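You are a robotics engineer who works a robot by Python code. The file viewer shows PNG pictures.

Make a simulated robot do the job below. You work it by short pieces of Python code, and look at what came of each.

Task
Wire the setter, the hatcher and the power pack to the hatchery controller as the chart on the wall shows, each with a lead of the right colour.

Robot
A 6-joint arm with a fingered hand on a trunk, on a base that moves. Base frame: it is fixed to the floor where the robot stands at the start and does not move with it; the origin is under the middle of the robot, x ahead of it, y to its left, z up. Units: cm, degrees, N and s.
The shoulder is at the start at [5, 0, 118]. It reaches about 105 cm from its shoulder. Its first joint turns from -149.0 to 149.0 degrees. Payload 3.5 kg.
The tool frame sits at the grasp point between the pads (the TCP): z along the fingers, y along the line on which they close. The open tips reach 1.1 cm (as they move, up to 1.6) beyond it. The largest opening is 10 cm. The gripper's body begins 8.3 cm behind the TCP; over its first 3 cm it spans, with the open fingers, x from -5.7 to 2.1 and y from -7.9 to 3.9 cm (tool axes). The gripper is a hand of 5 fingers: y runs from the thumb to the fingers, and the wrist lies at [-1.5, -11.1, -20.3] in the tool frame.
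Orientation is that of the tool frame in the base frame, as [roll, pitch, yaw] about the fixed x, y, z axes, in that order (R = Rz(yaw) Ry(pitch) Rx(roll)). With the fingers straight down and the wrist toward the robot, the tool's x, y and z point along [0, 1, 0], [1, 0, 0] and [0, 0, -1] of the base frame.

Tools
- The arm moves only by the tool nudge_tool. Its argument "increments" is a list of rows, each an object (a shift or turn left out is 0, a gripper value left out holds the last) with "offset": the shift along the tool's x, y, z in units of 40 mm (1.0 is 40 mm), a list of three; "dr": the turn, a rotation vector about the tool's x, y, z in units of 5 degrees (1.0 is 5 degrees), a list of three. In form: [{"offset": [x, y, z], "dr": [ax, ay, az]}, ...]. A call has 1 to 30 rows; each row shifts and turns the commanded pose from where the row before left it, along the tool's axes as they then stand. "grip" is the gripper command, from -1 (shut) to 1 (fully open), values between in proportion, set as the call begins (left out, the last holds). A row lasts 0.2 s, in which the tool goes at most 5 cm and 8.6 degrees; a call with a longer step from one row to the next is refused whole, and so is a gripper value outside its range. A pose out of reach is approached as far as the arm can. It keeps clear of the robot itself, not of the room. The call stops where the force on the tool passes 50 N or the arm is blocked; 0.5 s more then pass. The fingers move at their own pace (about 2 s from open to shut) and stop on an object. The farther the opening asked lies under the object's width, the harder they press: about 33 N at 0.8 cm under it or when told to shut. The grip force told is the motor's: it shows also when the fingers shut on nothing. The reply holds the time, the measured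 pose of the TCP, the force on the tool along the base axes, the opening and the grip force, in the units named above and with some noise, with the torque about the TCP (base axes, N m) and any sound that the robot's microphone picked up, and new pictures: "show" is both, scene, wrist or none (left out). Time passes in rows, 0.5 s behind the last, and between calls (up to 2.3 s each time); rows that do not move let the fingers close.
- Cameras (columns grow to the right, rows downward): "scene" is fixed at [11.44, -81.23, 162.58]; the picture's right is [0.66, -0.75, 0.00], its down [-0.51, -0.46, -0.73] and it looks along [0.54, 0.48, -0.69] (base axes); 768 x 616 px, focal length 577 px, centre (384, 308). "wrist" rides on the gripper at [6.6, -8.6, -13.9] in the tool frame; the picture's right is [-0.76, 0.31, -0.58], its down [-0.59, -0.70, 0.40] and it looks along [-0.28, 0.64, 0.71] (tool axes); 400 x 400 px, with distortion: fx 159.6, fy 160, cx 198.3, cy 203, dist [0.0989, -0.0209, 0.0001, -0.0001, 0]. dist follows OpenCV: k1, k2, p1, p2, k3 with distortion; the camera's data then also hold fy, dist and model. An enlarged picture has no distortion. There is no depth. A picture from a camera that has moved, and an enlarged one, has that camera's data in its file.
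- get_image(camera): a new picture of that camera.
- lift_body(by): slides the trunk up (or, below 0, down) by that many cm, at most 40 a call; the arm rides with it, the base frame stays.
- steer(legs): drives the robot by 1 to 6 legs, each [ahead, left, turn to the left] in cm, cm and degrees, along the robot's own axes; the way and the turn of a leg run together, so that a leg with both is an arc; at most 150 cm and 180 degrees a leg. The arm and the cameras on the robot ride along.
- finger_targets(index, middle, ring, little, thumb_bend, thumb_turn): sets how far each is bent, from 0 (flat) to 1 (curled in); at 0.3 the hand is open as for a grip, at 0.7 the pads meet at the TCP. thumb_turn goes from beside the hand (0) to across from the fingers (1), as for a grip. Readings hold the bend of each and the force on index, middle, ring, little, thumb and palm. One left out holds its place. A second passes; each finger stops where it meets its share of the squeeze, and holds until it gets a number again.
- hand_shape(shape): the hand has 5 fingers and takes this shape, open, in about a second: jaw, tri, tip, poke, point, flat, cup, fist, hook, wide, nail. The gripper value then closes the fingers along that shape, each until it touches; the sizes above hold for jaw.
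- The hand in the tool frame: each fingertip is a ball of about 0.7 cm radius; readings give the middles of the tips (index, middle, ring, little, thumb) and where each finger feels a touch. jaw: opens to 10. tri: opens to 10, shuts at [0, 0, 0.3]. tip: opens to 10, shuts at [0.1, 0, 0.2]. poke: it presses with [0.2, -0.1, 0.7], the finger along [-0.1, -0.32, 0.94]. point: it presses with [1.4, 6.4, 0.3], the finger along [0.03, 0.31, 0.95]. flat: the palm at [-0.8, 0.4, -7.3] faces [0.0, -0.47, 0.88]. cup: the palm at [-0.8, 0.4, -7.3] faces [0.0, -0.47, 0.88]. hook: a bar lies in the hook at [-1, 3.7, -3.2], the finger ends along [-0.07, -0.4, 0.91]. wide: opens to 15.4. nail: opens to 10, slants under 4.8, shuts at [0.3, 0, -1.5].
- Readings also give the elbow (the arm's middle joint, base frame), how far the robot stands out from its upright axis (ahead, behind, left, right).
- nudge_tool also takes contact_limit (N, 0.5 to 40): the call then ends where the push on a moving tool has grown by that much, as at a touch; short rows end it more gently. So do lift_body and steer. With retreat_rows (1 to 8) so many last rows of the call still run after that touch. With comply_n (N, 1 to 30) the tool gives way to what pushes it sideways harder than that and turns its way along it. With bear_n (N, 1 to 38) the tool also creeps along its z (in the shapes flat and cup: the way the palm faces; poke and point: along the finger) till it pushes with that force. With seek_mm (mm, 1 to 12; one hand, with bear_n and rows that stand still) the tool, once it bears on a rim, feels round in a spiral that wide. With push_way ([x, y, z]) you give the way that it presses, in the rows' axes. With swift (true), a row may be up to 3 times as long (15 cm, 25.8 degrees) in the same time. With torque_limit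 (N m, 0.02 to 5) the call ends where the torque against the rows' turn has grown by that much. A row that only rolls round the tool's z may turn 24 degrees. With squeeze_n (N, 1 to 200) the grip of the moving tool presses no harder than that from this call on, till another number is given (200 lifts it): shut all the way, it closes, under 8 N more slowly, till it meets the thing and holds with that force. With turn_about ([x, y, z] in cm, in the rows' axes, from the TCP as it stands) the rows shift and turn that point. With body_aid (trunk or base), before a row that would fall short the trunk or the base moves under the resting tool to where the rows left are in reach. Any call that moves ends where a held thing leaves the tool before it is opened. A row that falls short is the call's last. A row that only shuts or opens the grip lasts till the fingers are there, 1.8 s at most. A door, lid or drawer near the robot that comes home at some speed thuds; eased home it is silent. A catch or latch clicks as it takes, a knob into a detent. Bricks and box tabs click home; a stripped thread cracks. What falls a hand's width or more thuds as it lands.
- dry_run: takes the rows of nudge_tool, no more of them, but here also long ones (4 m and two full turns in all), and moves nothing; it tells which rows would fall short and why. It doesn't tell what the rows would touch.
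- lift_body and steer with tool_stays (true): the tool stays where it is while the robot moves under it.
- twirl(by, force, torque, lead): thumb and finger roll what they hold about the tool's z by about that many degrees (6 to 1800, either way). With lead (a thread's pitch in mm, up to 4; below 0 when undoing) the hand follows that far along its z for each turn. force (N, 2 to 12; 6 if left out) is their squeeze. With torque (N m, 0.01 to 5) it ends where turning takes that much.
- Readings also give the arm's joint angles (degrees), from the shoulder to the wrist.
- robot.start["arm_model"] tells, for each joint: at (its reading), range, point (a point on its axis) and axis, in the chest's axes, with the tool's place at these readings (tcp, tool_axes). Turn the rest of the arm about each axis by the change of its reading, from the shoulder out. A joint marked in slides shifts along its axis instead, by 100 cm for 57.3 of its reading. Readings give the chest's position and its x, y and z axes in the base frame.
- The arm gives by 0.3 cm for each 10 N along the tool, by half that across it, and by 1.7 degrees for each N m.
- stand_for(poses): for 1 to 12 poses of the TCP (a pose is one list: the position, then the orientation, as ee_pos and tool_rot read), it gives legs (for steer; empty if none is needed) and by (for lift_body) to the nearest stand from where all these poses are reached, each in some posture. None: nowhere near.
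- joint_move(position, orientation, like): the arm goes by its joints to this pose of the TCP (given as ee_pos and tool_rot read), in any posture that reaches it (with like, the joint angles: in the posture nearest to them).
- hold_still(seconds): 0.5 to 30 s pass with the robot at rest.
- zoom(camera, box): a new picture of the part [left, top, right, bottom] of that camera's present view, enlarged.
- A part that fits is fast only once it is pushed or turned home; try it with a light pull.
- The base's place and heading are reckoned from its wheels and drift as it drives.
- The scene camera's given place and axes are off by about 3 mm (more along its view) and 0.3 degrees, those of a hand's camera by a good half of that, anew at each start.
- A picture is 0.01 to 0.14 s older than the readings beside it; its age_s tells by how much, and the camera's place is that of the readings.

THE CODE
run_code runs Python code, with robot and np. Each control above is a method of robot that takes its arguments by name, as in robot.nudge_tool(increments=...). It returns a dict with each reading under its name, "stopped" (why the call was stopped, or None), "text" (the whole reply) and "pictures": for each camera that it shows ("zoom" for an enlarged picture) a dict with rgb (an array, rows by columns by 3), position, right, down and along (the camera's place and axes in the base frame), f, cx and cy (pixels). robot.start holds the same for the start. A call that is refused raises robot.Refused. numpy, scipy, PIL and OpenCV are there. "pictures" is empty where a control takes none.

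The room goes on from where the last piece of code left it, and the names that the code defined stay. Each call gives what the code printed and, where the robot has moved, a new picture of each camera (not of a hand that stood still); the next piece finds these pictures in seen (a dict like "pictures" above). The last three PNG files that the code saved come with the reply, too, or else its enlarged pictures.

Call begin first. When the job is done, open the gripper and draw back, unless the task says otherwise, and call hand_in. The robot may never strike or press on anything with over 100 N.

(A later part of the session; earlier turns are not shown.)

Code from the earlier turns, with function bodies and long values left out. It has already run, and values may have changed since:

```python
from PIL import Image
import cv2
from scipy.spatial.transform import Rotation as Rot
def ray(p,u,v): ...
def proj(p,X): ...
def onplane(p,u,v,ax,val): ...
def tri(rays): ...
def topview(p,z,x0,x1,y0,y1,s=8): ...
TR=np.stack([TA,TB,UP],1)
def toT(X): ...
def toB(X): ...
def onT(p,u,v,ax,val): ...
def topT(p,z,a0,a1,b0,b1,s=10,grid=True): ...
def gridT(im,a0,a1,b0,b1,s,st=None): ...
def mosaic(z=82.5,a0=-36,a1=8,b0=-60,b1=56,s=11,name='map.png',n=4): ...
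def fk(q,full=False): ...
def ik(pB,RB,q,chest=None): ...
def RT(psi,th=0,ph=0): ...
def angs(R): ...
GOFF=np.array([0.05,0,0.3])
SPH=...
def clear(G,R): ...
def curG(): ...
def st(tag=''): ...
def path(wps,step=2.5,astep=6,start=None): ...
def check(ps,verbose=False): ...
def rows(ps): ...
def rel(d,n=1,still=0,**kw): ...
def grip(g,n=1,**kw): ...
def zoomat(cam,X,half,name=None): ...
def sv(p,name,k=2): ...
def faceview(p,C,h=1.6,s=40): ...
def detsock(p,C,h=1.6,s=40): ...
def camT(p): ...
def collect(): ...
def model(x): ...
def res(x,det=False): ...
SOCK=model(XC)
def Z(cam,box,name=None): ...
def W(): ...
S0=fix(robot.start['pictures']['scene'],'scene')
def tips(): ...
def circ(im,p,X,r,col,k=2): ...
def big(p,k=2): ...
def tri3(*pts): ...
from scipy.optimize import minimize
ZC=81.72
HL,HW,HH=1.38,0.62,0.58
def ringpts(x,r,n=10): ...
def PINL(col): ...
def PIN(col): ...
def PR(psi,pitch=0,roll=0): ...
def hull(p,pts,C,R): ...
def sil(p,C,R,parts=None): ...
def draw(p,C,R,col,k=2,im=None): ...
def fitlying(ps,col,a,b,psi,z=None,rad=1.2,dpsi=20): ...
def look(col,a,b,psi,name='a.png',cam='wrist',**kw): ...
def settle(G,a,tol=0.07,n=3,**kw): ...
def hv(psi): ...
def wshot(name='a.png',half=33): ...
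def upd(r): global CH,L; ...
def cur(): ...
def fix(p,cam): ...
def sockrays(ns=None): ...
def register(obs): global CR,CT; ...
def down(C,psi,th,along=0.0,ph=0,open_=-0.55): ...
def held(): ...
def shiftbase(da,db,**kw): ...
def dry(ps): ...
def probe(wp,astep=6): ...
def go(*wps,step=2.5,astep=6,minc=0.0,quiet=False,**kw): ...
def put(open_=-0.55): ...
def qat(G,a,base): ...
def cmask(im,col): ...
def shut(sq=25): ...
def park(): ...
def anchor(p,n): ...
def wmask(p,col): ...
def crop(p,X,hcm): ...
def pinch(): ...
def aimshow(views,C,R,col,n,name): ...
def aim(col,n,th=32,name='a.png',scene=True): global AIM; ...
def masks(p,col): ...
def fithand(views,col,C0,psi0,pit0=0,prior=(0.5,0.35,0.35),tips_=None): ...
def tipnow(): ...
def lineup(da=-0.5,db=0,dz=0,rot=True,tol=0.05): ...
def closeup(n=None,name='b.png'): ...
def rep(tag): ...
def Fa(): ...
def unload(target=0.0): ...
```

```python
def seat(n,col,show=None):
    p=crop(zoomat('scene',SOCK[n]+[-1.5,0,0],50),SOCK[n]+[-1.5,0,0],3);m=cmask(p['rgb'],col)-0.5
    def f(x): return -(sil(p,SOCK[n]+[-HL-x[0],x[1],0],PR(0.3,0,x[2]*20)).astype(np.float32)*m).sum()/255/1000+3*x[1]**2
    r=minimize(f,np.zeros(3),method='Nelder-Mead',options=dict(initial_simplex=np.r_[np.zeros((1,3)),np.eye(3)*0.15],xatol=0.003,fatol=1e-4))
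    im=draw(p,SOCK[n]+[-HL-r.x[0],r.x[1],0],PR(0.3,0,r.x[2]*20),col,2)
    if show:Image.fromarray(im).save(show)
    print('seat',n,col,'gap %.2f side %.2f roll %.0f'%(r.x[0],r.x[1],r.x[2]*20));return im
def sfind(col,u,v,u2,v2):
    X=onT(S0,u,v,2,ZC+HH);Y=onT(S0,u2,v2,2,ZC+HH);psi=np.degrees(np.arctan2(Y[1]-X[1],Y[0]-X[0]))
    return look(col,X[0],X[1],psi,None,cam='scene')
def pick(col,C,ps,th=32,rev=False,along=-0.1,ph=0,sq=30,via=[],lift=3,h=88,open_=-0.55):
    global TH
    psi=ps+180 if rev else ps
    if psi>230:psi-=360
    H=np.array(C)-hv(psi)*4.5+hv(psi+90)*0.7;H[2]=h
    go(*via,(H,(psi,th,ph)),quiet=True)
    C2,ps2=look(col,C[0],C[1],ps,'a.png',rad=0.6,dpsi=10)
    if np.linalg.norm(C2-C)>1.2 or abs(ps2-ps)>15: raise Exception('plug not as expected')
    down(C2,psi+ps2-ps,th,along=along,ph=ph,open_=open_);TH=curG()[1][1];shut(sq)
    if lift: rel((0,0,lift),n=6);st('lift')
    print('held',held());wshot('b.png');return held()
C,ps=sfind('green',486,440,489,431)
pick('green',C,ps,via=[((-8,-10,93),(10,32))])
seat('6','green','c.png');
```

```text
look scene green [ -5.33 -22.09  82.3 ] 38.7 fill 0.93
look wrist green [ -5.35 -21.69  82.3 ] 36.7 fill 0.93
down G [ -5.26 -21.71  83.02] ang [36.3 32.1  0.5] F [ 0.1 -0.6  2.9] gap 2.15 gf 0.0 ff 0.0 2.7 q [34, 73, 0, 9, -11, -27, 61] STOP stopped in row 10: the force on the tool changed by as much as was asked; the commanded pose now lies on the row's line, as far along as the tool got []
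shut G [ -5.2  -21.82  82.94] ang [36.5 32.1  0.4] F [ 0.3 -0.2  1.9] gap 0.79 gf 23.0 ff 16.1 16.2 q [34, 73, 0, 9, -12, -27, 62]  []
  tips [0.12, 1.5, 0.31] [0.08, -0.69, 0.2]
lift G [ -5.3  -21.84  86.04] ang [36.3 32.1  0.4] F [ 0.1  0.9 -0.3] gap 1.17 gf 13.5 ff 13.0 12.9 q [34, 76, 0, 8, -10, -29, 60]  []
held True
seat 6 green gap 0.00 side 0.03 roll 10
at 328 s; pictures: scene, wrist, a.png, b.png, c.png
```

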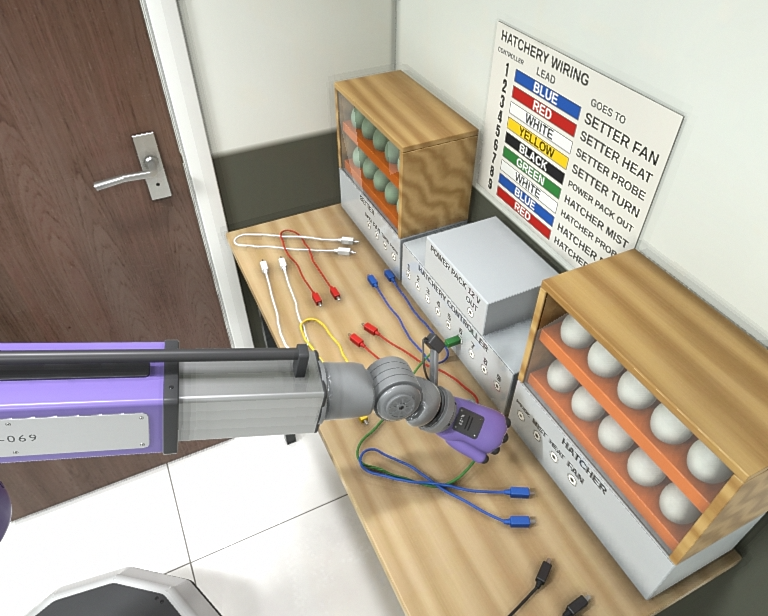

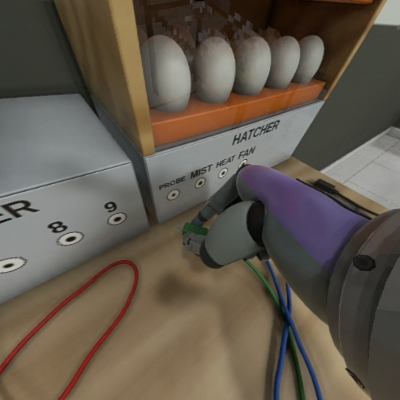

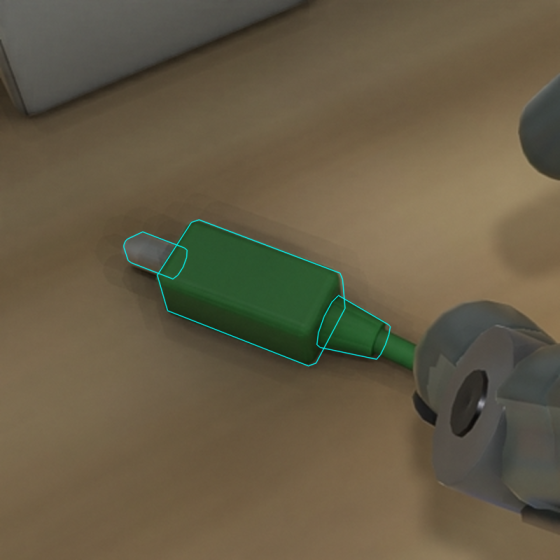

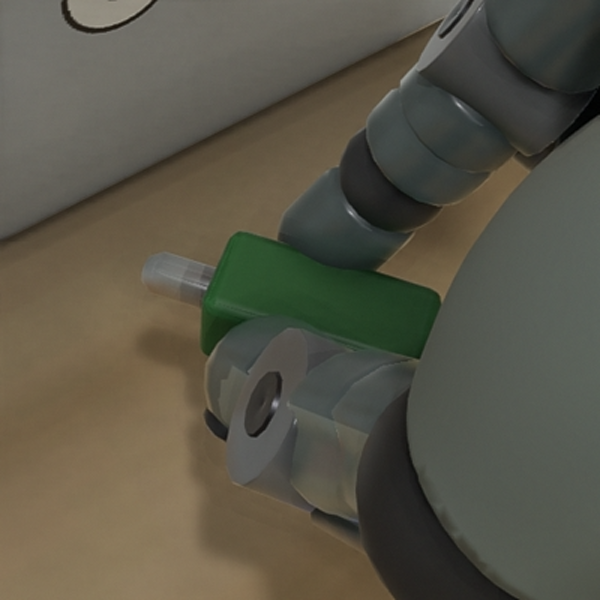

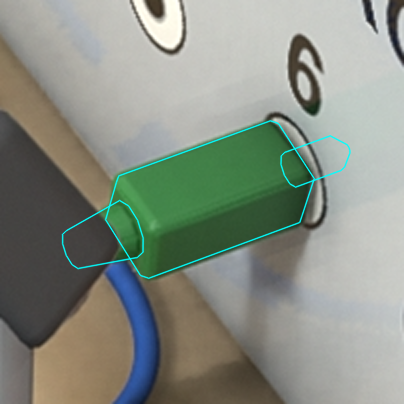

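```python
def front(n,via=[],d=5.5,ph=0,**kw):
    S=SOCK[n];go(*via,((S[0]-d,S[1]+0.3,S[2]+0.7),(0,TH,ph)),step=1.2,astep=4,**kw)
front('hMIST',via=[((-7,-25,87),(20,32))])
aim('green','hMIST',th=TH)
```

```text
go G [ -5.02 -26.49  86.8 ] ang [-0.2 32.1  0. ] F [-0.6  0.3  0.2] gap 1.17 gf 13.3 ff 12.1 12.1 q [29, 77, 0, 10, -45, -51, 116]  []
aim hMIST anchors [ 0.    0.04 -0.31] [ 0.    0.04 -0.03] C-pinch [-0.22 -0.23 -0.72] ang [ 0.   0.1 -1.7] tip-sock [-3.17 -0.07 -0.19]
at 331 s; pictures: scene, wrist, a.png
```

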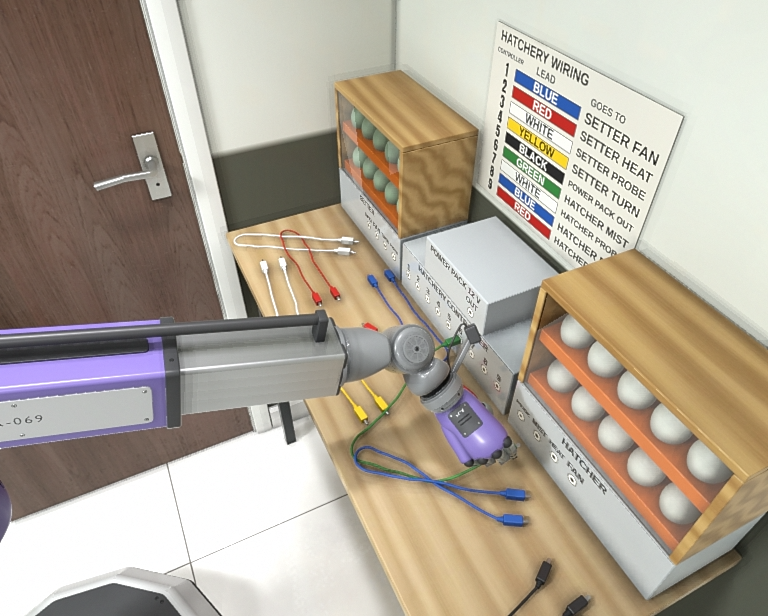

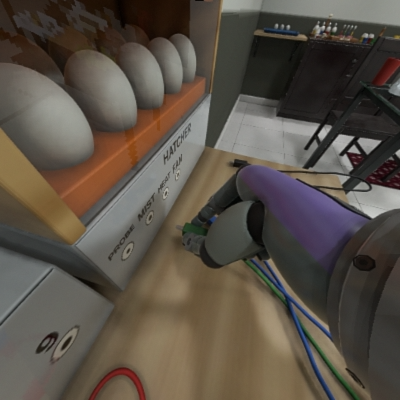

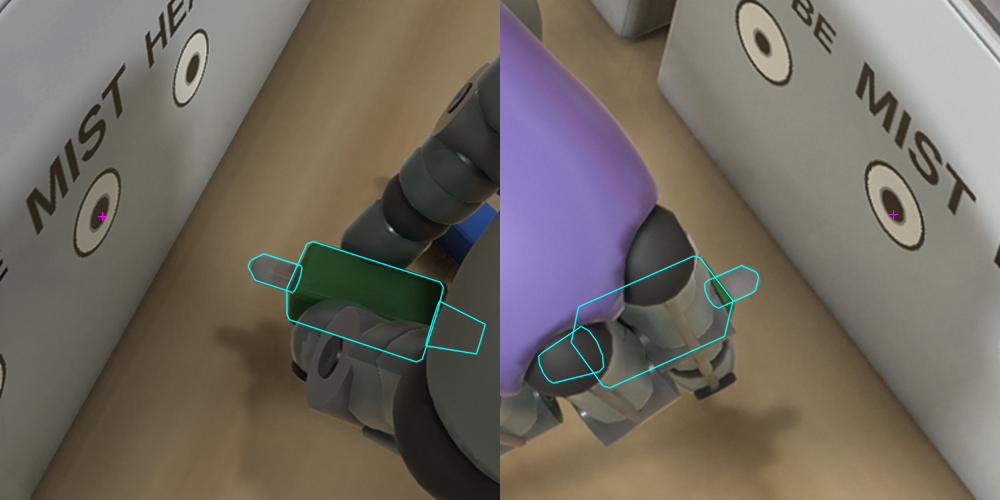

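```python
def enter():
    n=AIM['n']
    e=SOCK[n]-tipnow();rel((0.15,e[1]*0.7,e[2]*0.7),n=1)
    rel((1.3,0,0),n=16,contact_limit=5.5);rep('enter')
def home(fmax=17):
    col=AIM['col'];full=PINL(col)-HL
    for i in range(10):
        F=Fa();rel((0.3,np.clip(F[1]*0.012,-.08,.08),np.clip(F[2]*0.012,-.08,.08)),n=3,still=3);rep('push')
        d=(tipnow()-SOCK[AIM['n']])[0];F=Fa()
        if F[0]<-9 and d<0.3: print('ON RIM?');return False
        if F[0]<-fmax or (d>full+0.35 and F[0]<-14): break
        if not held() or d>full+0.8: print('SLIPPED?');return False
    return True
def release(back=(-1.2,0,2.5)):
    unload(3.0);rep('pull');unload(-9);rep('back');unload();rep('unloaded')
    grip(-0.6,n=3);rel(back,n=6);rel((-2.5,0,2),n=3);st()
def insert(dz=-0.03,db=0,rel_=True):
    lineup(dz=dz,db=db);enter()
    if home() and rel_:
        release();seat(AIM['n'],AIM['col'])
    closeup()
insert()
```

```text
lineup [-0.38  0.03 -0.12] [ 0.32 32.   -0.17]
enter tip [0.16 0.14 0.09] F [-1.4 -0.2  0.2] ff 28.4 27.5 tips [0.07, 1.34, 0.32] [0.28, -0.78, 0.25] stopped in row 11: the force on the tool []
push tip [ 0.38  0.12 -0.05] F [-8.2  0.4  1.4] ff 28.9 28.8 tips [0.07, 1.34, 0.32] [0.23, -0.84, 0.22]  []
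push tip [ 0.52 -0.07  0.17] F [-10.4  -0.4   1.4] ff 29.1 28.8 tips [0.07, 1.34, 0.32] [0.0, -0.8, 0.28]  []
push tip [ 0.82 -0.11  0.25] F [-11.2  -0.8   0.6] ff 28.6 28.5 tips [0.09, 1.4, 0.26] [-0.16, -0.71, 0.3]  []
push tip [ 0.99 -0.09  0.3 ] F [-13.   -1.   -0.4] ff 29.2 28.4 tips [0.09, 1.4, 0.26] [-0.02, -0.73, 0.24]  []
push tip [ 1.33 -0.09  0.27] F [-14.8   0.2  -0.2] ff 28.5 29.3 tips [0.1, 1.49, 0.41] [-0.44, -0.58, 0.16]  []
pull tip [ 0.99 -0.05  0.08] F [ 2.9  1.3 -0.6] ff 26.7 28.2 tips [0.12, 1.35, 0.3] [0.13, -0.78, 0.28]  []
back tip [ 1.18 -0.04  0.25] F [-8.8  0.2 -1.6] ff 28.2 29.1 tips [0.19, 1.44, 0.34] [-0.21, -0.66, 0.17]  []
unloaded tip [1.04 0.07 0.24] F [ 0.3 -1.6  0.6] ff 13.4 11.9 tips [0.06, 1.38, 0.25] [0.12, -0.8, 0.25]  []
 G [ -4.71 -26.51  91.68] ang [ 0.1 31.8  0. ] F [-0.4 -0.2 -0.2] gap 2.31 gf 0.0 ff 0.0 0.1 q [29, 82, 0, 10, -43, -54, 112]  []
seat hMIST green gap 0.01 side 0.05 roll 5
at 371 s; pictures: scene, wrist, b.png
```

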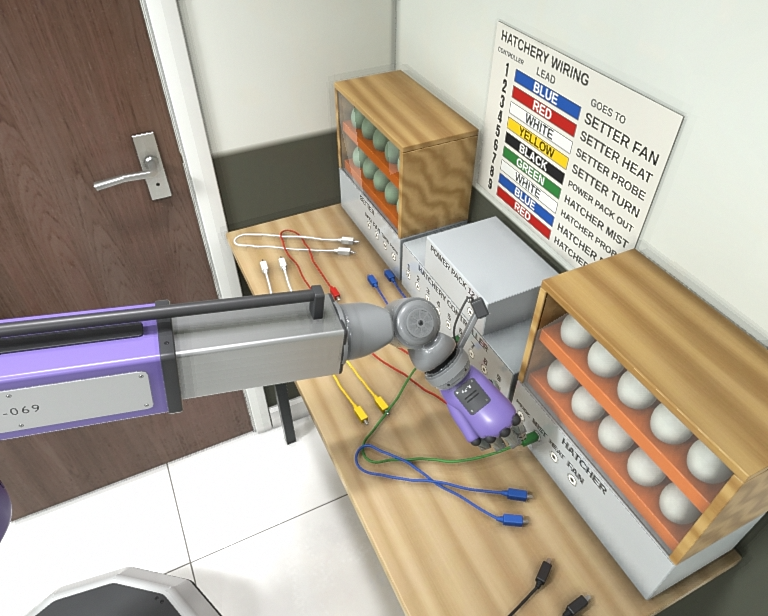

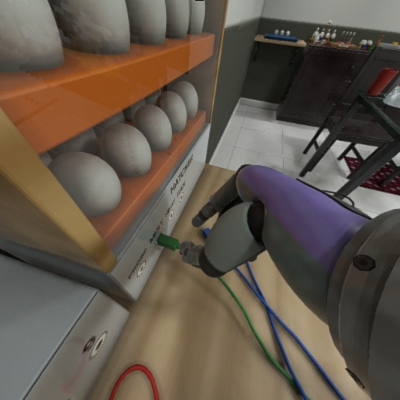

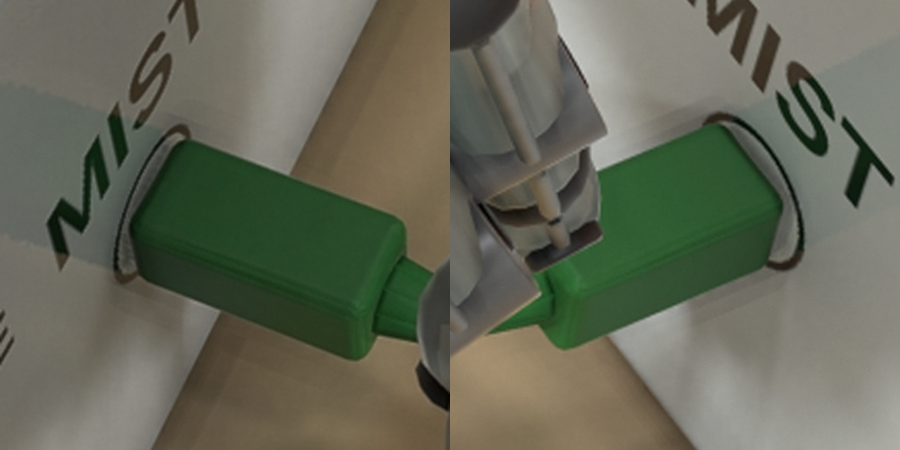

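```python
DONE={'6':'green','hMIST':'green'}
def plugclear(G,R,skip=None):
    p=G-R@GOFF;best=(99,);bc=(99,)
    for i,(c,r) in enumerate(SPH+[((0,1.7,0.3),0.7),((0,-1.7,0.3),0.85)]):
        c=p+R@np.array(c)
        for n in DONE:
            if n==skip:continue
            S=SOCK[n]
            d=np.linalg.norm(c-[np.clip(c[0],S[0]-3.2,S[0]),S[1],S[2]])-r-0.7
            if d<best[0]:best=(round(float(d),1),n,i)
            for t in range(4,13):
                d=np.linalg.norm(c-[S[0]-t,S[1],S[2]-0.035*(t-3.5)**2])-r-0.2
                if d<bc[0]:bc=(round(float(d),1),n,i,t)
    return best,bc
go(((-12,-22,95),(10,32)),quiet=True)
C1,p1=sfind('blue',518,495,530,496);C2,p2=sfind('blue',515,521,527,522)
for C,ps in((C1,p1),(C2,p2)):
    G=C+[0,0,0.7];print(clear(G,RT(ps,32)),plugclear(G,RT(ps,32)),plugclear(G,RT(ps+15,32)))
Image.fromarray(topT(zoomat('scene',(-15,-22,82),110),82.3,-32,3,-45,0,18)).save('a.png')
```

```text
look scene blue [ -6.41 -32.34  82.3 ] -34.8 fill 0.98
look scene blue [ -9.32 -35.4   82.3 ] -31.4 fill 0.98
(np.float64(0.9), 'hatcher', 12) ((1.3, 'hMIST', 4), (-0.2, 'hMIST', 4, 6)) ((2.5, 'hMIST', 4), (0.1, 'hMIST', 4, 7))
(np.float64(1.3), 'table', 8) ((5.4, 'hMIST', 4), (2.8, 'hMIST', 4, 9)) ((6.5, 'hMIST', 4), (3.1, 'hMIST', 4, 10))
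at 373 s; pictures: scene, wrist, a.png
```

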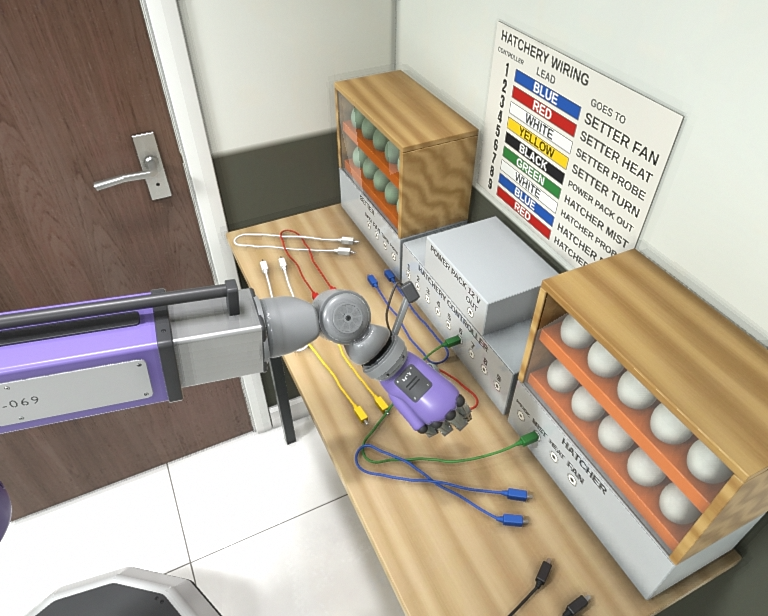

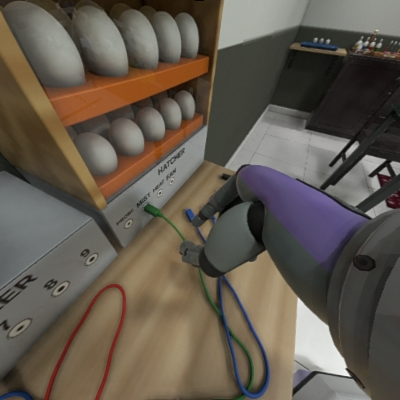

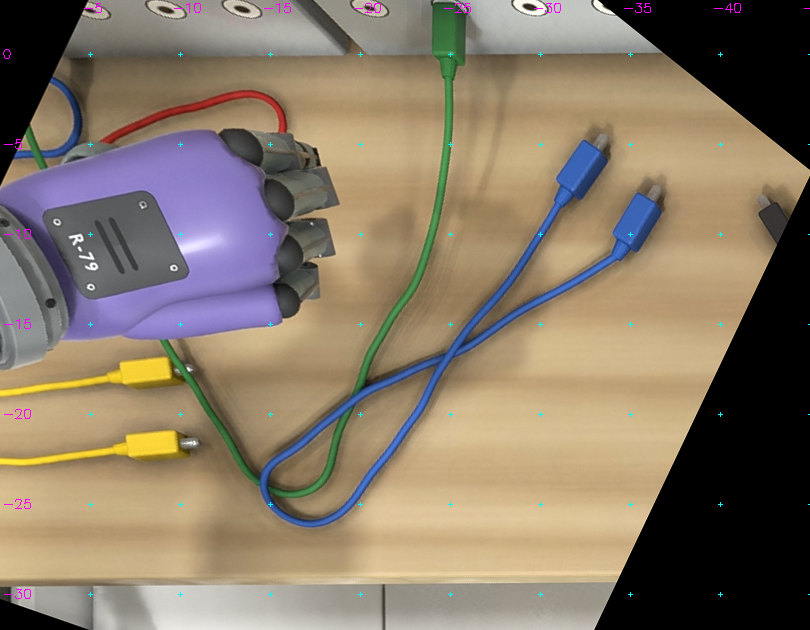

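```python
def pick(col,C,ps,th=32,rev=False,along=-0.1,ph=0,sq=30,via=[],lift=3,h=88,open_=-0.55,dpsi=0,back=4.5):
    global TH
    psi=ps+180 if rev else ps
    if psi>230:psi-=360
    psi+=dpsi
    H=np.array(C)-hv(psi)*back+hv(psi+90)*0.7;H[2]=h
    go(*via,(H,(psi,th,ph)),quiet=True)
    C2,ps2=look(col,C[0],C[1],ps,'a.png',rad=0.6,dpsi=10)
    if np.linalg.norm(C2-C)>1.2 or abs(ps2-ps)>15: raise Exception('plug not as expected')
    down(C2,psi+ps2-ps,th,along=along,ph=ph,open_=open_);TH=curG()[1][1];shut(sq)
    if lift: rel((0,0,lift),n=6);st('lift')
    print('held',held());wshot('b.png');return held()
if pick('blue',C1,p1,h=89,dpsi=4):
    front('8',via=[((-8,-31,91),(-20,32)),((-9,-20,91),(-5,32)),((-8,-13,89),(0,32))])
    aim('blue','8',th=TH,name='c.png')
```

```text
look wrist blue [ -6.48 -32.12  82.3 ] -35.8 fill 0.93
down G [ -6.83 -32.37  83.03] ang [-31.8  31.7   0. ] F [-0.   0.6  0.2] gap 2.7 gf 0.1 ff 0.0 0.9 q [29, 76, 0, 14, -49, -73, 140] STOP stopped in row 10: the force on the tool changed by as much as was asked; the commanded pose now lies on the row's line, as far along as the tool got []
shut G [ -6.88 -32.3   83.02] ang [-31.8  31.7   0. ] F [-0.1  0.5  1.3] gap 1.07 gf 17.0 ff 18.8 19.1 q [29, 76, 0, 14, -49, -73, 140]  []
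  tips [0.16, 1.34, 0.31] [0.13, -0.84, 0.18]
lift G [ -6.97 -32.21  85.94] ang [-31.7  31.7  -0.1] F [ 0.1 -0.5 -0.5] gap 1.08 gf 13.5 ff 11.8 11.9 q [29, 78, 0, 14, -49, -75, 138]  []
held True
go G [ -5.21 -11.86  87.28] ang [-0.2 32.   0. ] F [ 0.2 -0.2  0.2] gap 1.01 gf 13.5 ff 11.3 11.1 q [16, 78, 0, 10, -48, -61, 126]  []
aim 8 anchors [ 0.    0.17 -0.24] [ 0.   -0.01  0.  ] C-pinch [ 0.11 -0.1  -0.73] ang [-1.7 -0.2 -1.3] tip-sock [-2.85 -0.23  0.23]
at 390 s; pictures: scene, wrist, a.png, b.png, c.png
```

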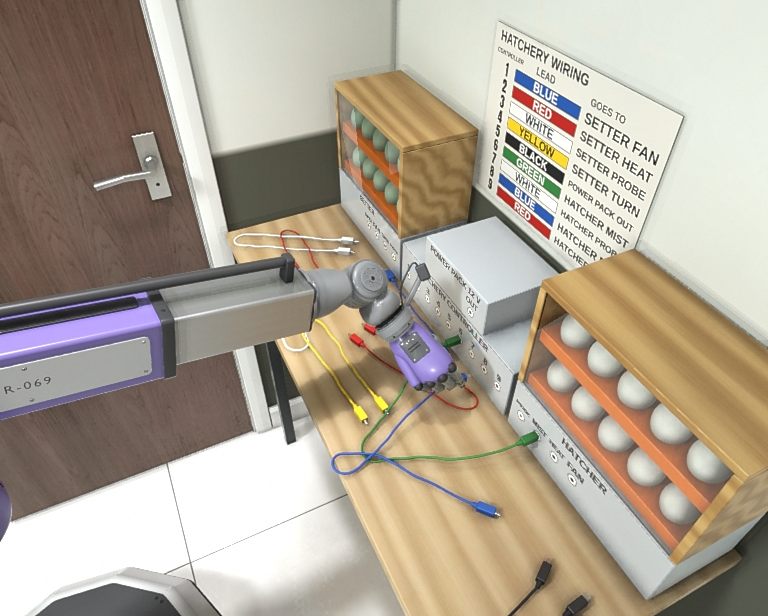

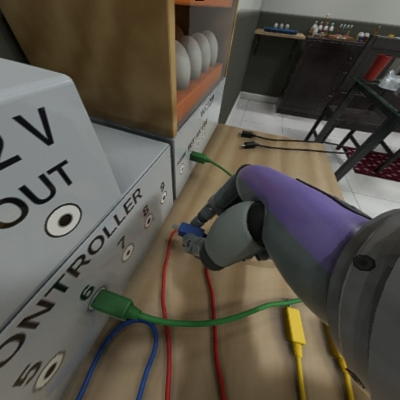

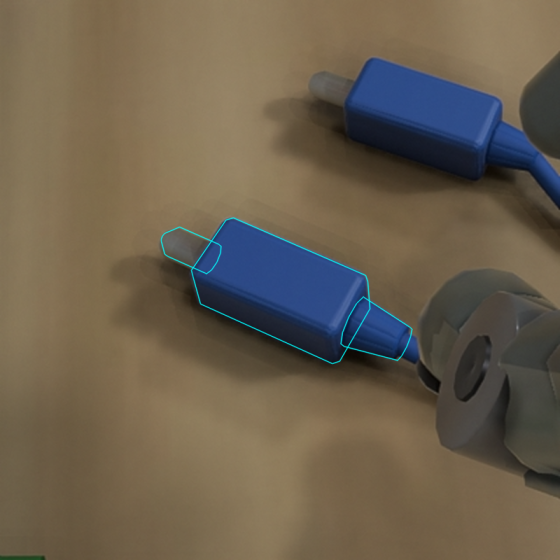

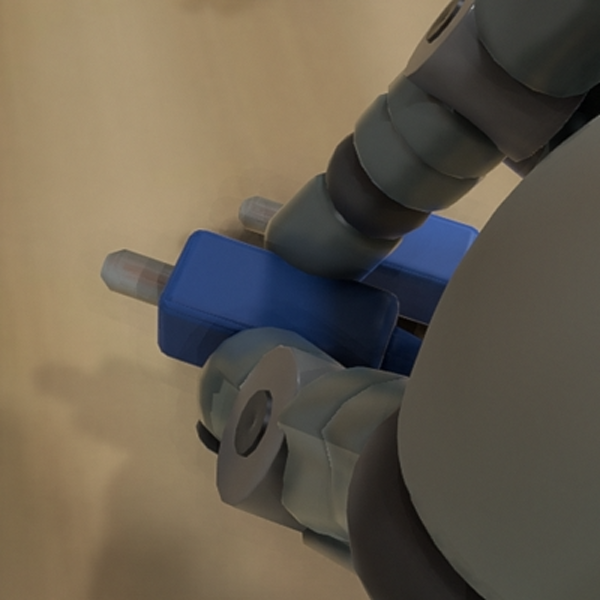

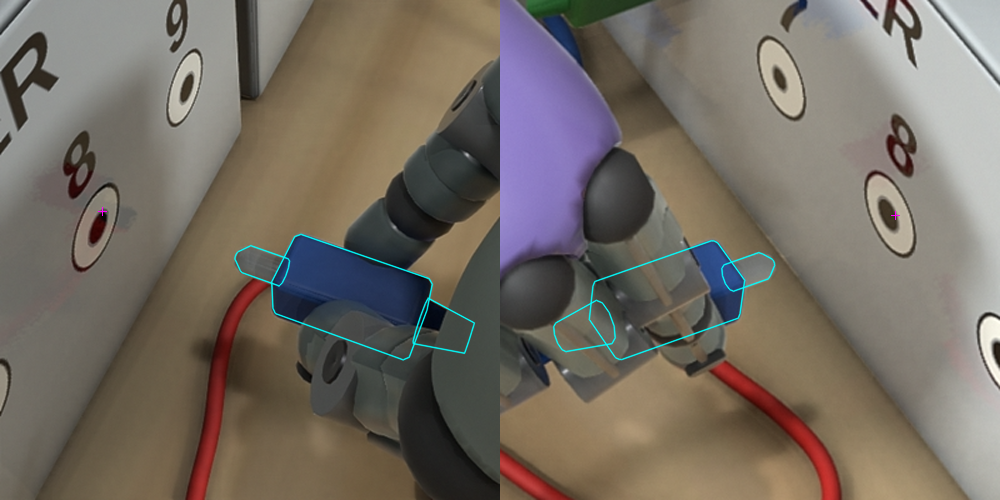

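```python
insert();DONE['8']='blue'
Image.fromarray(topT(zoomat('scene',(-15,-22,82),110),82.3,-32,3,-45,0,18)).save('a.png')
```

```text
lineup [-0.53 -0.02  0.  ] [ 1.26 32.2  -0.25]
enter tip [ 0.36  0.05 -0.07] F [-2.9  0.1  0.5] ff 26.4 27.3 tips [0.09, 1.28, 0.35] [0.04, -0.98, 0.22] stopped in row 13: the force on the tool []
push tip [ 0.68  0.17 -0.07] F [-6.6 -0.7  1.6] ff 27.9 27.1 tips [0.09, 1.28, 0.35] [0.02, -0.7, 0.23]  []
push tip [0.62 0.1  0.17] F [-9.7 -0.3  1.6] ff 27.9 28.2 tips [0.09, 1.28, 0.35] [0.02, -0.7, 0.23]  []
push tip [0.86 0.03 0.33] F [-14.7   1.8   0.2] ff 26.7 28.6 tips [0.09, 1.28, 0.35] [0.02, -0.7, 0.23]  []
push tip [ 1.25 -0.02  0.36] F [-15.3  -0.    3. ] ff 29.1 29.5 tips [0.09, 1.28, 0.35] [-0.4, -0.81, 0.14]  []
push tip [1.28 0.02 0.43] F [-17.3  -1.8   3.8] ff 29.3 28.9 tips [0.09, 1.28, 0.35] [-0.47, -0.69, 0.15]  []
pull tip [ 1.03 -0.11  0.35] F [-1.   0.6 -0.3] ff 12.7 12.9 tips [0.25, 1.1, 0.21] [-0.21, -0.85, 0.14]  []
back tip [ 1.33 -0.24  0.35] F [-8.3 -0.8  0.2] ff 28.7 29.2 tips [0.11, 1.22, 0.31] [-0.48, -0.64, 0.07]  []
unloaded tip [ 1.22 -0.25  0.24] F [-1.3  0.4  1.2] ff 23.6 24.2 tips [0.12, 1.21, 0.28] [-0.46, -0.83, 0.1]  []
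 G [ -4.88 -11.83  91.61] ang [ 1.5 32.2 -0.3] F [ 0.2 -0.9  0.4] gap 2.11 gf 0.1 ff 0.1 0.1 q [16, 81, 0, 10, -46, -62, 122]  []
seat 8 blue gap 0.46 side -0.18 roll 3
at 429 s; pictures: scene, wrist, b.png, a.png
```

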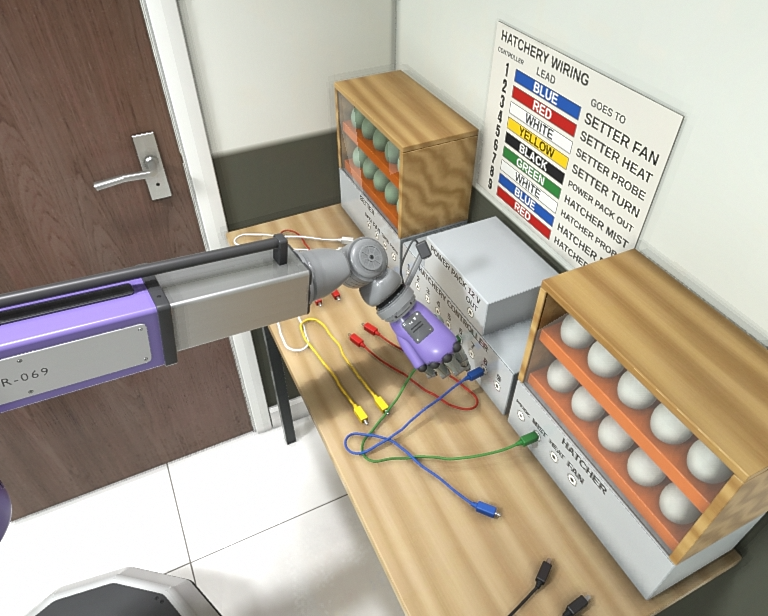

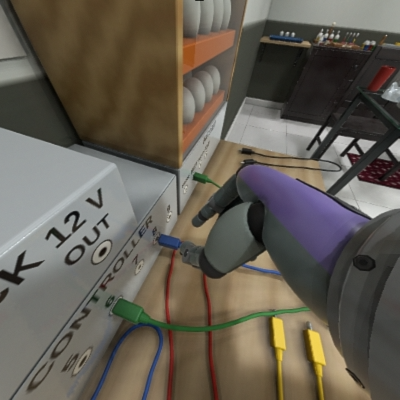

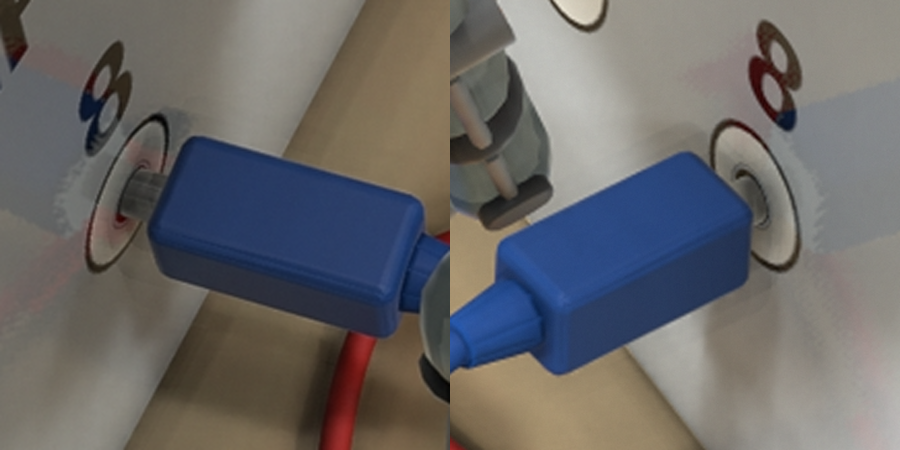

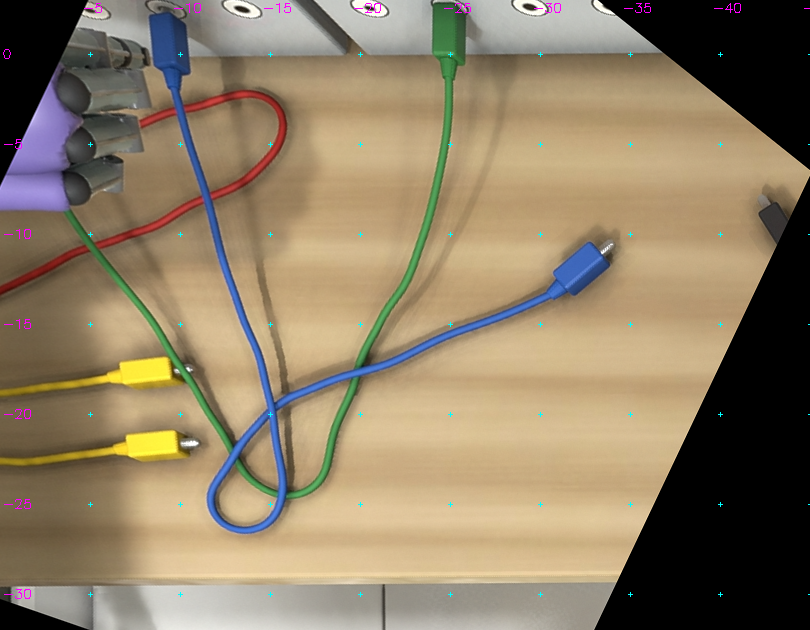

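```python
def inpose(n,x):
    R=PR(0.3+x[1]*20,x[2]*20,x[3]*20);return SOCK[n]-R[:,0]*(HL+x[0]),R
def fitin(n,col,name=None,cams=('wrist','scene'),shift=None):
    X=SOCK[n]+[-1.5,0,0];vs=[]
    for cam in cams:
        p=zoomat(cam,X,33 if cam=='wrist' else 50)
        if cam=='wrist' and shift is not None: p['position']=p['position']-TR@shift
        vs.append(crop(p,X,2.8))
    ms=[masks(p,col)[0] for p in vs];sc=[(p['f']/np.linalg.norm(toB(X)-p['position']))**2 for p in vs]
    def f(x):
        C,R=inpose(n,x)
        return -sum((sil(p,C,R).astype(np.float32)*m).sum()/255/k for p,m,k in zip(vs,ms,sc))+0.05*np.sum(x[1:]**2)
    x=np.array([0.2,0,0,0])
    for s_ in(0.25,0.08): x=minimize(f,x,method='Nelder-Mead',options=dict(initial_simplex=x+np.r_[np.zeros((1,4)),np.eye(4)*s_],xatol=0.004,fatol=2e-4)).x
    C,R=inpose(n,x)
    if name:
        ims=[]
        for p in vs:
            k=450/p['rgb'].shape[0];im=cv2.resize(p['rgb'],None,fx=k,fy=k,interpolation=cv2.INTER_CUBIC);ims.append(draw(p,C,R,col,k,im))
        Image.fromarray(np.concatenate(ims,1)).save(name)
    print('in',n,'gap %.2f yaw %.1f pitch %.1f roll %.0f'%(x[0],x[1]*20,x[2]*20,x[3]*20));return x,C
x,C=fitin('8','blue','a.png',shift=np.array([0,0.17,-0.24]));print(C)
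```

```text
in 8 gap 0.46 yaw 8.6 pitch -4.9 roll -3
[ -1.67 -12.27  86.53]
at 429 s; pictures: a.png
```

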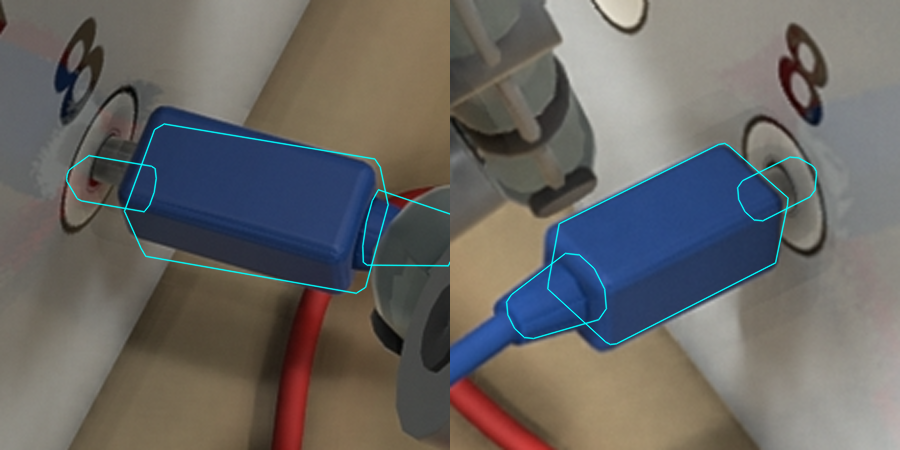

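```python
def wshift():
    n=AIM['n'];p=AIM['pw'];d=SOCK[n]-toT(p['position']);d/=np.linalg.norm(d);s=AIM.get('dw');return s-d*(d@s)
AIM['dw']=np.array([0,0.17,-0.24]);print(wshift())
x,C=fitin('8','blue','a.png',shift=wshift());print(C)
```

```text
[-0.04  0.22 -0.15]
in 8 gap 0.46 yaw 8.7 pitch -5.0 roll -4
[ -1.66 -12.28  86.54]
at 429 s; pictures: a.png
```

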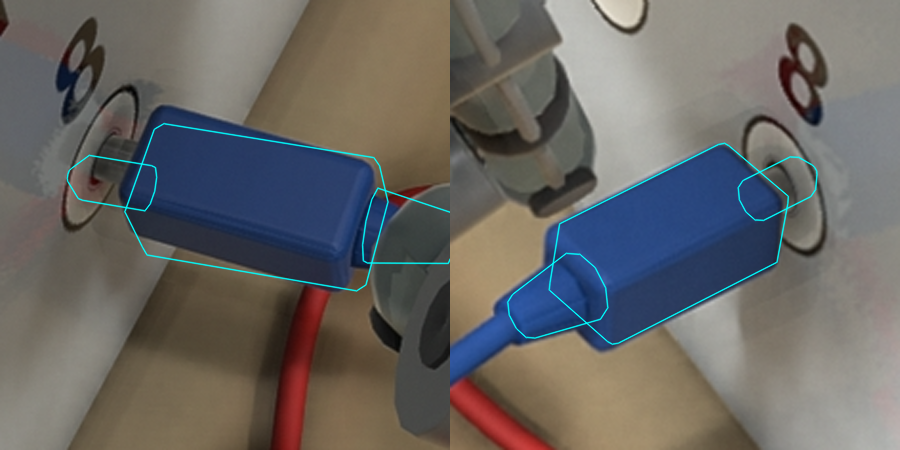

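```python
def relr(d,yaw=0,pitch=0,n=3,still=3,**kw):
    R=cur()[1];w=np.radians([0,-pitch,yaw])/n;rs=[]
    for i in range(n):
        dR=Rot.from_rotvec(w).as_matrix();R2=dR@R
        dd=np.array(d,float)/n-(R2-R)@GOFF
        rs.append({'offset':(R.T@dd/4).tolist(),'dr':(np.degrees(R.T@w)/5).tolist()});R=R2
    upd(robot.nudge_tool(increments=rs+[{}]*still,**kw))
def regrip(n,gap,th=42,side=0,psi=0):
    S=SOCK[n];G=np.array([S[0]-HL-gap-0.05,S[1]+side-0.1,S[2]+0.45])
    grip(-0.58);go((G+[-1.5,0,3],(psi,th,0)),(G,(psi,th,0)),step=0.7,astep=3,contact_limit=6)
    shut(30)
regrip('8',0.46,side=-0.15);rep('regrip')
closeup('8','a.png')
for i in range(7):
    relr((0.25,0.02,-0.04),yaw=-0.8);rep('push')
    if Fa()[0]<-17:break
closeup('8')
```

```text
go G [ -2.13 -12.31  86.99] ang [ 0.1 42.   0.1] F [0.5 0.2 0.1] gap 2.11 gf 0.1 ff 0.0 0.0 q [16, 76, 0, 11, -55, -53, 137]  []
shut G [ -1.97 -12.08  87.03] ang [ 0.2 42.   0. ] F [-0.2  0.4 -0.2] gap 0.86 gf 30.1 ff 18.0 20.4 q [16, 76, 0, 11, -55, -53, 137]  []
  tips [0.11, 1.02, 0.21] [0.04, -1.14, 0.29]
regrip tip [ 0.47 -0.44  0.43] F [-0.2  0.4 -0.2] ff 18.0 20.4 tips [0.11, 1.02, 0.21] [0.04, -1.14, 0.29]  []
push tip [ 0.63 -0.53  0.37] F [-5.6  2.7  0.8] ff 26.0 29.3 tips [0.19, 1.14, 0.26] [-0.23, -0.97, 0.16]  []
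push tip [ 0.52 -0.54  0.39] F [-11.1   2.    1.4] ff 27.5 30.9 tips [0.09, 1.13, 0.19] [-0.23, -0.97, 0.16]  []
push tip [ 0.64 -0.75  0.34] F [-16.1   2.1   2.8] ff 28.0 32.2 tips [0.12, 1.12, 0.28] [-0.27, -0.94, 0.09]  []
push tip [ 0.92 -0.65  0.57] F [-13.9   0.1   4.8] ff 29.6 31.4 tips [0.18, 1.12, 0.29] [-0.69, -0.77, 0.11]  []
push tip [ 1.23 -0.61  0.52] F [-16.5   1.4   5.7] ff 28.2 31.1 tips [0.18, 1.12, 0.29] [-0.9, -0.7, -0.08]  []
push tip [ 1.45 -0.78  0.47] F [-16.6   2.6   6.8] ff 27.8 31.6 tips [0.2, 1.04, 0.08] [-0.93, -0.69, 0.02]  []
push tip [ 1.51 -0.75  0.37] F [-16.9   2.1   7. ] ff 27.9 31.3 tips [0.2, 1.04, 0.08] [-1.12, -0.74, 0.09]  []
at 444 s; pictures: scene, wrist, a.png, b.png
```

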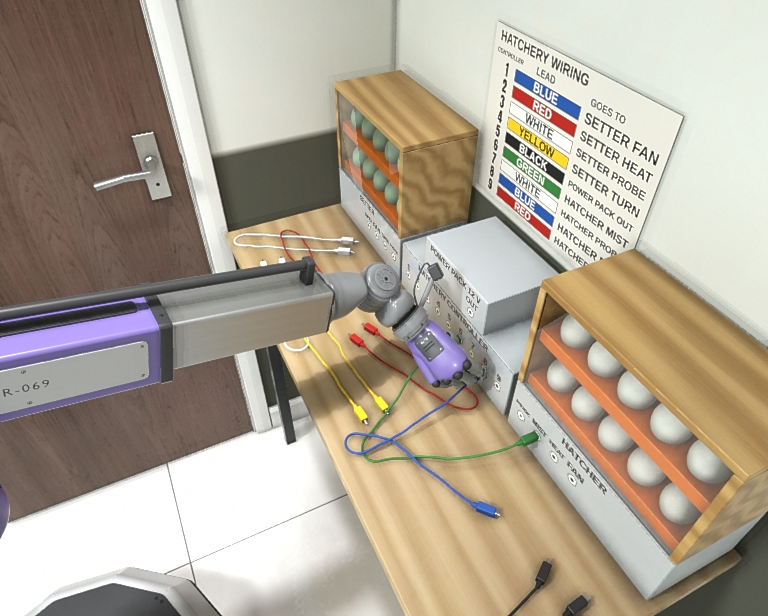

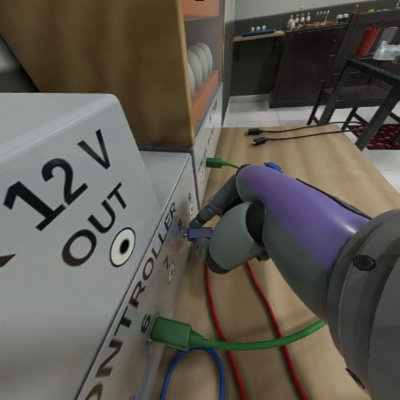

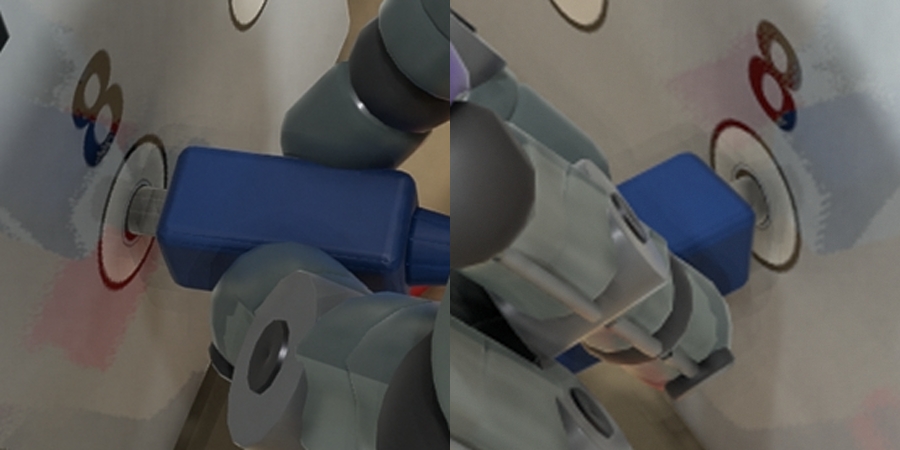

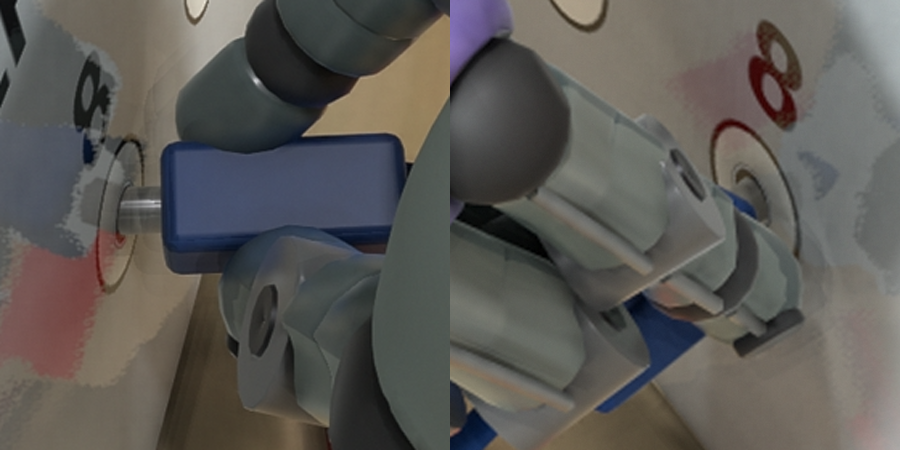

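```python
relr((-0.5,0.05,0.1),yaw=2);rep('back')
for i in range(4):
    if abs(Fa()[0])<2:break
    relr((np.clip(Fa()[0]*0.025,-0.3,0.1),0,np.clip(Fa()[2]*0.015,-.1,.1)),yaw=1);rep('back')
grip(-0.55,n=3);rel((-1.2,0,2.5),n=6);rel((-2.5,0,2),n=3);st()
pw=zoomat('wrist',SOCK['8']+[-1.5,0,0],33);ps_=zoomat('scene',SOCK['8']+[-1.5,0,0],25)
sv(pw,'a.png');sv(ps_,'b.png',1)
```

```text
back tip [ 1.31 -0.82  0.44] F [-8.4  0.5  4.6] ff 28.7 29.4 tips [0.2, 1.04, 0.08] [-1.12, -0.74, 0.09]  []
back tip [ 1.41 -0.62  0.57] F [-4.3 -1.6  5.4] ff 30.0 27.8 tips [0.1, 1.02, 0.32] [-1.01, -0.66, -0.05]  []
back tip [ 1.39 -0.58  0.59] F [-3.2 -0.7  3.8] ff 28.9 28.0 tips [0.1, 1.02, 0.32] [-1.01, -0.66, -0.05]  []
back tip [ 1.4  -0.52  0.61] F [-1.5 -2.4  4.4] ff 29.9 26.6 tips [0.26, 1.09, 0.32] [-1.01, -0.66, -0.05]  []
 G [ -4.73 -12.22  91.23] ang [-0.6 42.  -0.2] F [-0.7 -0.1 -1.1] gap 2.65 gf 0.2 ff 0.0 0.0 q [16, 79, 0, 9, -54, -56, 134]  []
at 454 s; pictures: scene, wrist, a.png, b.png
```

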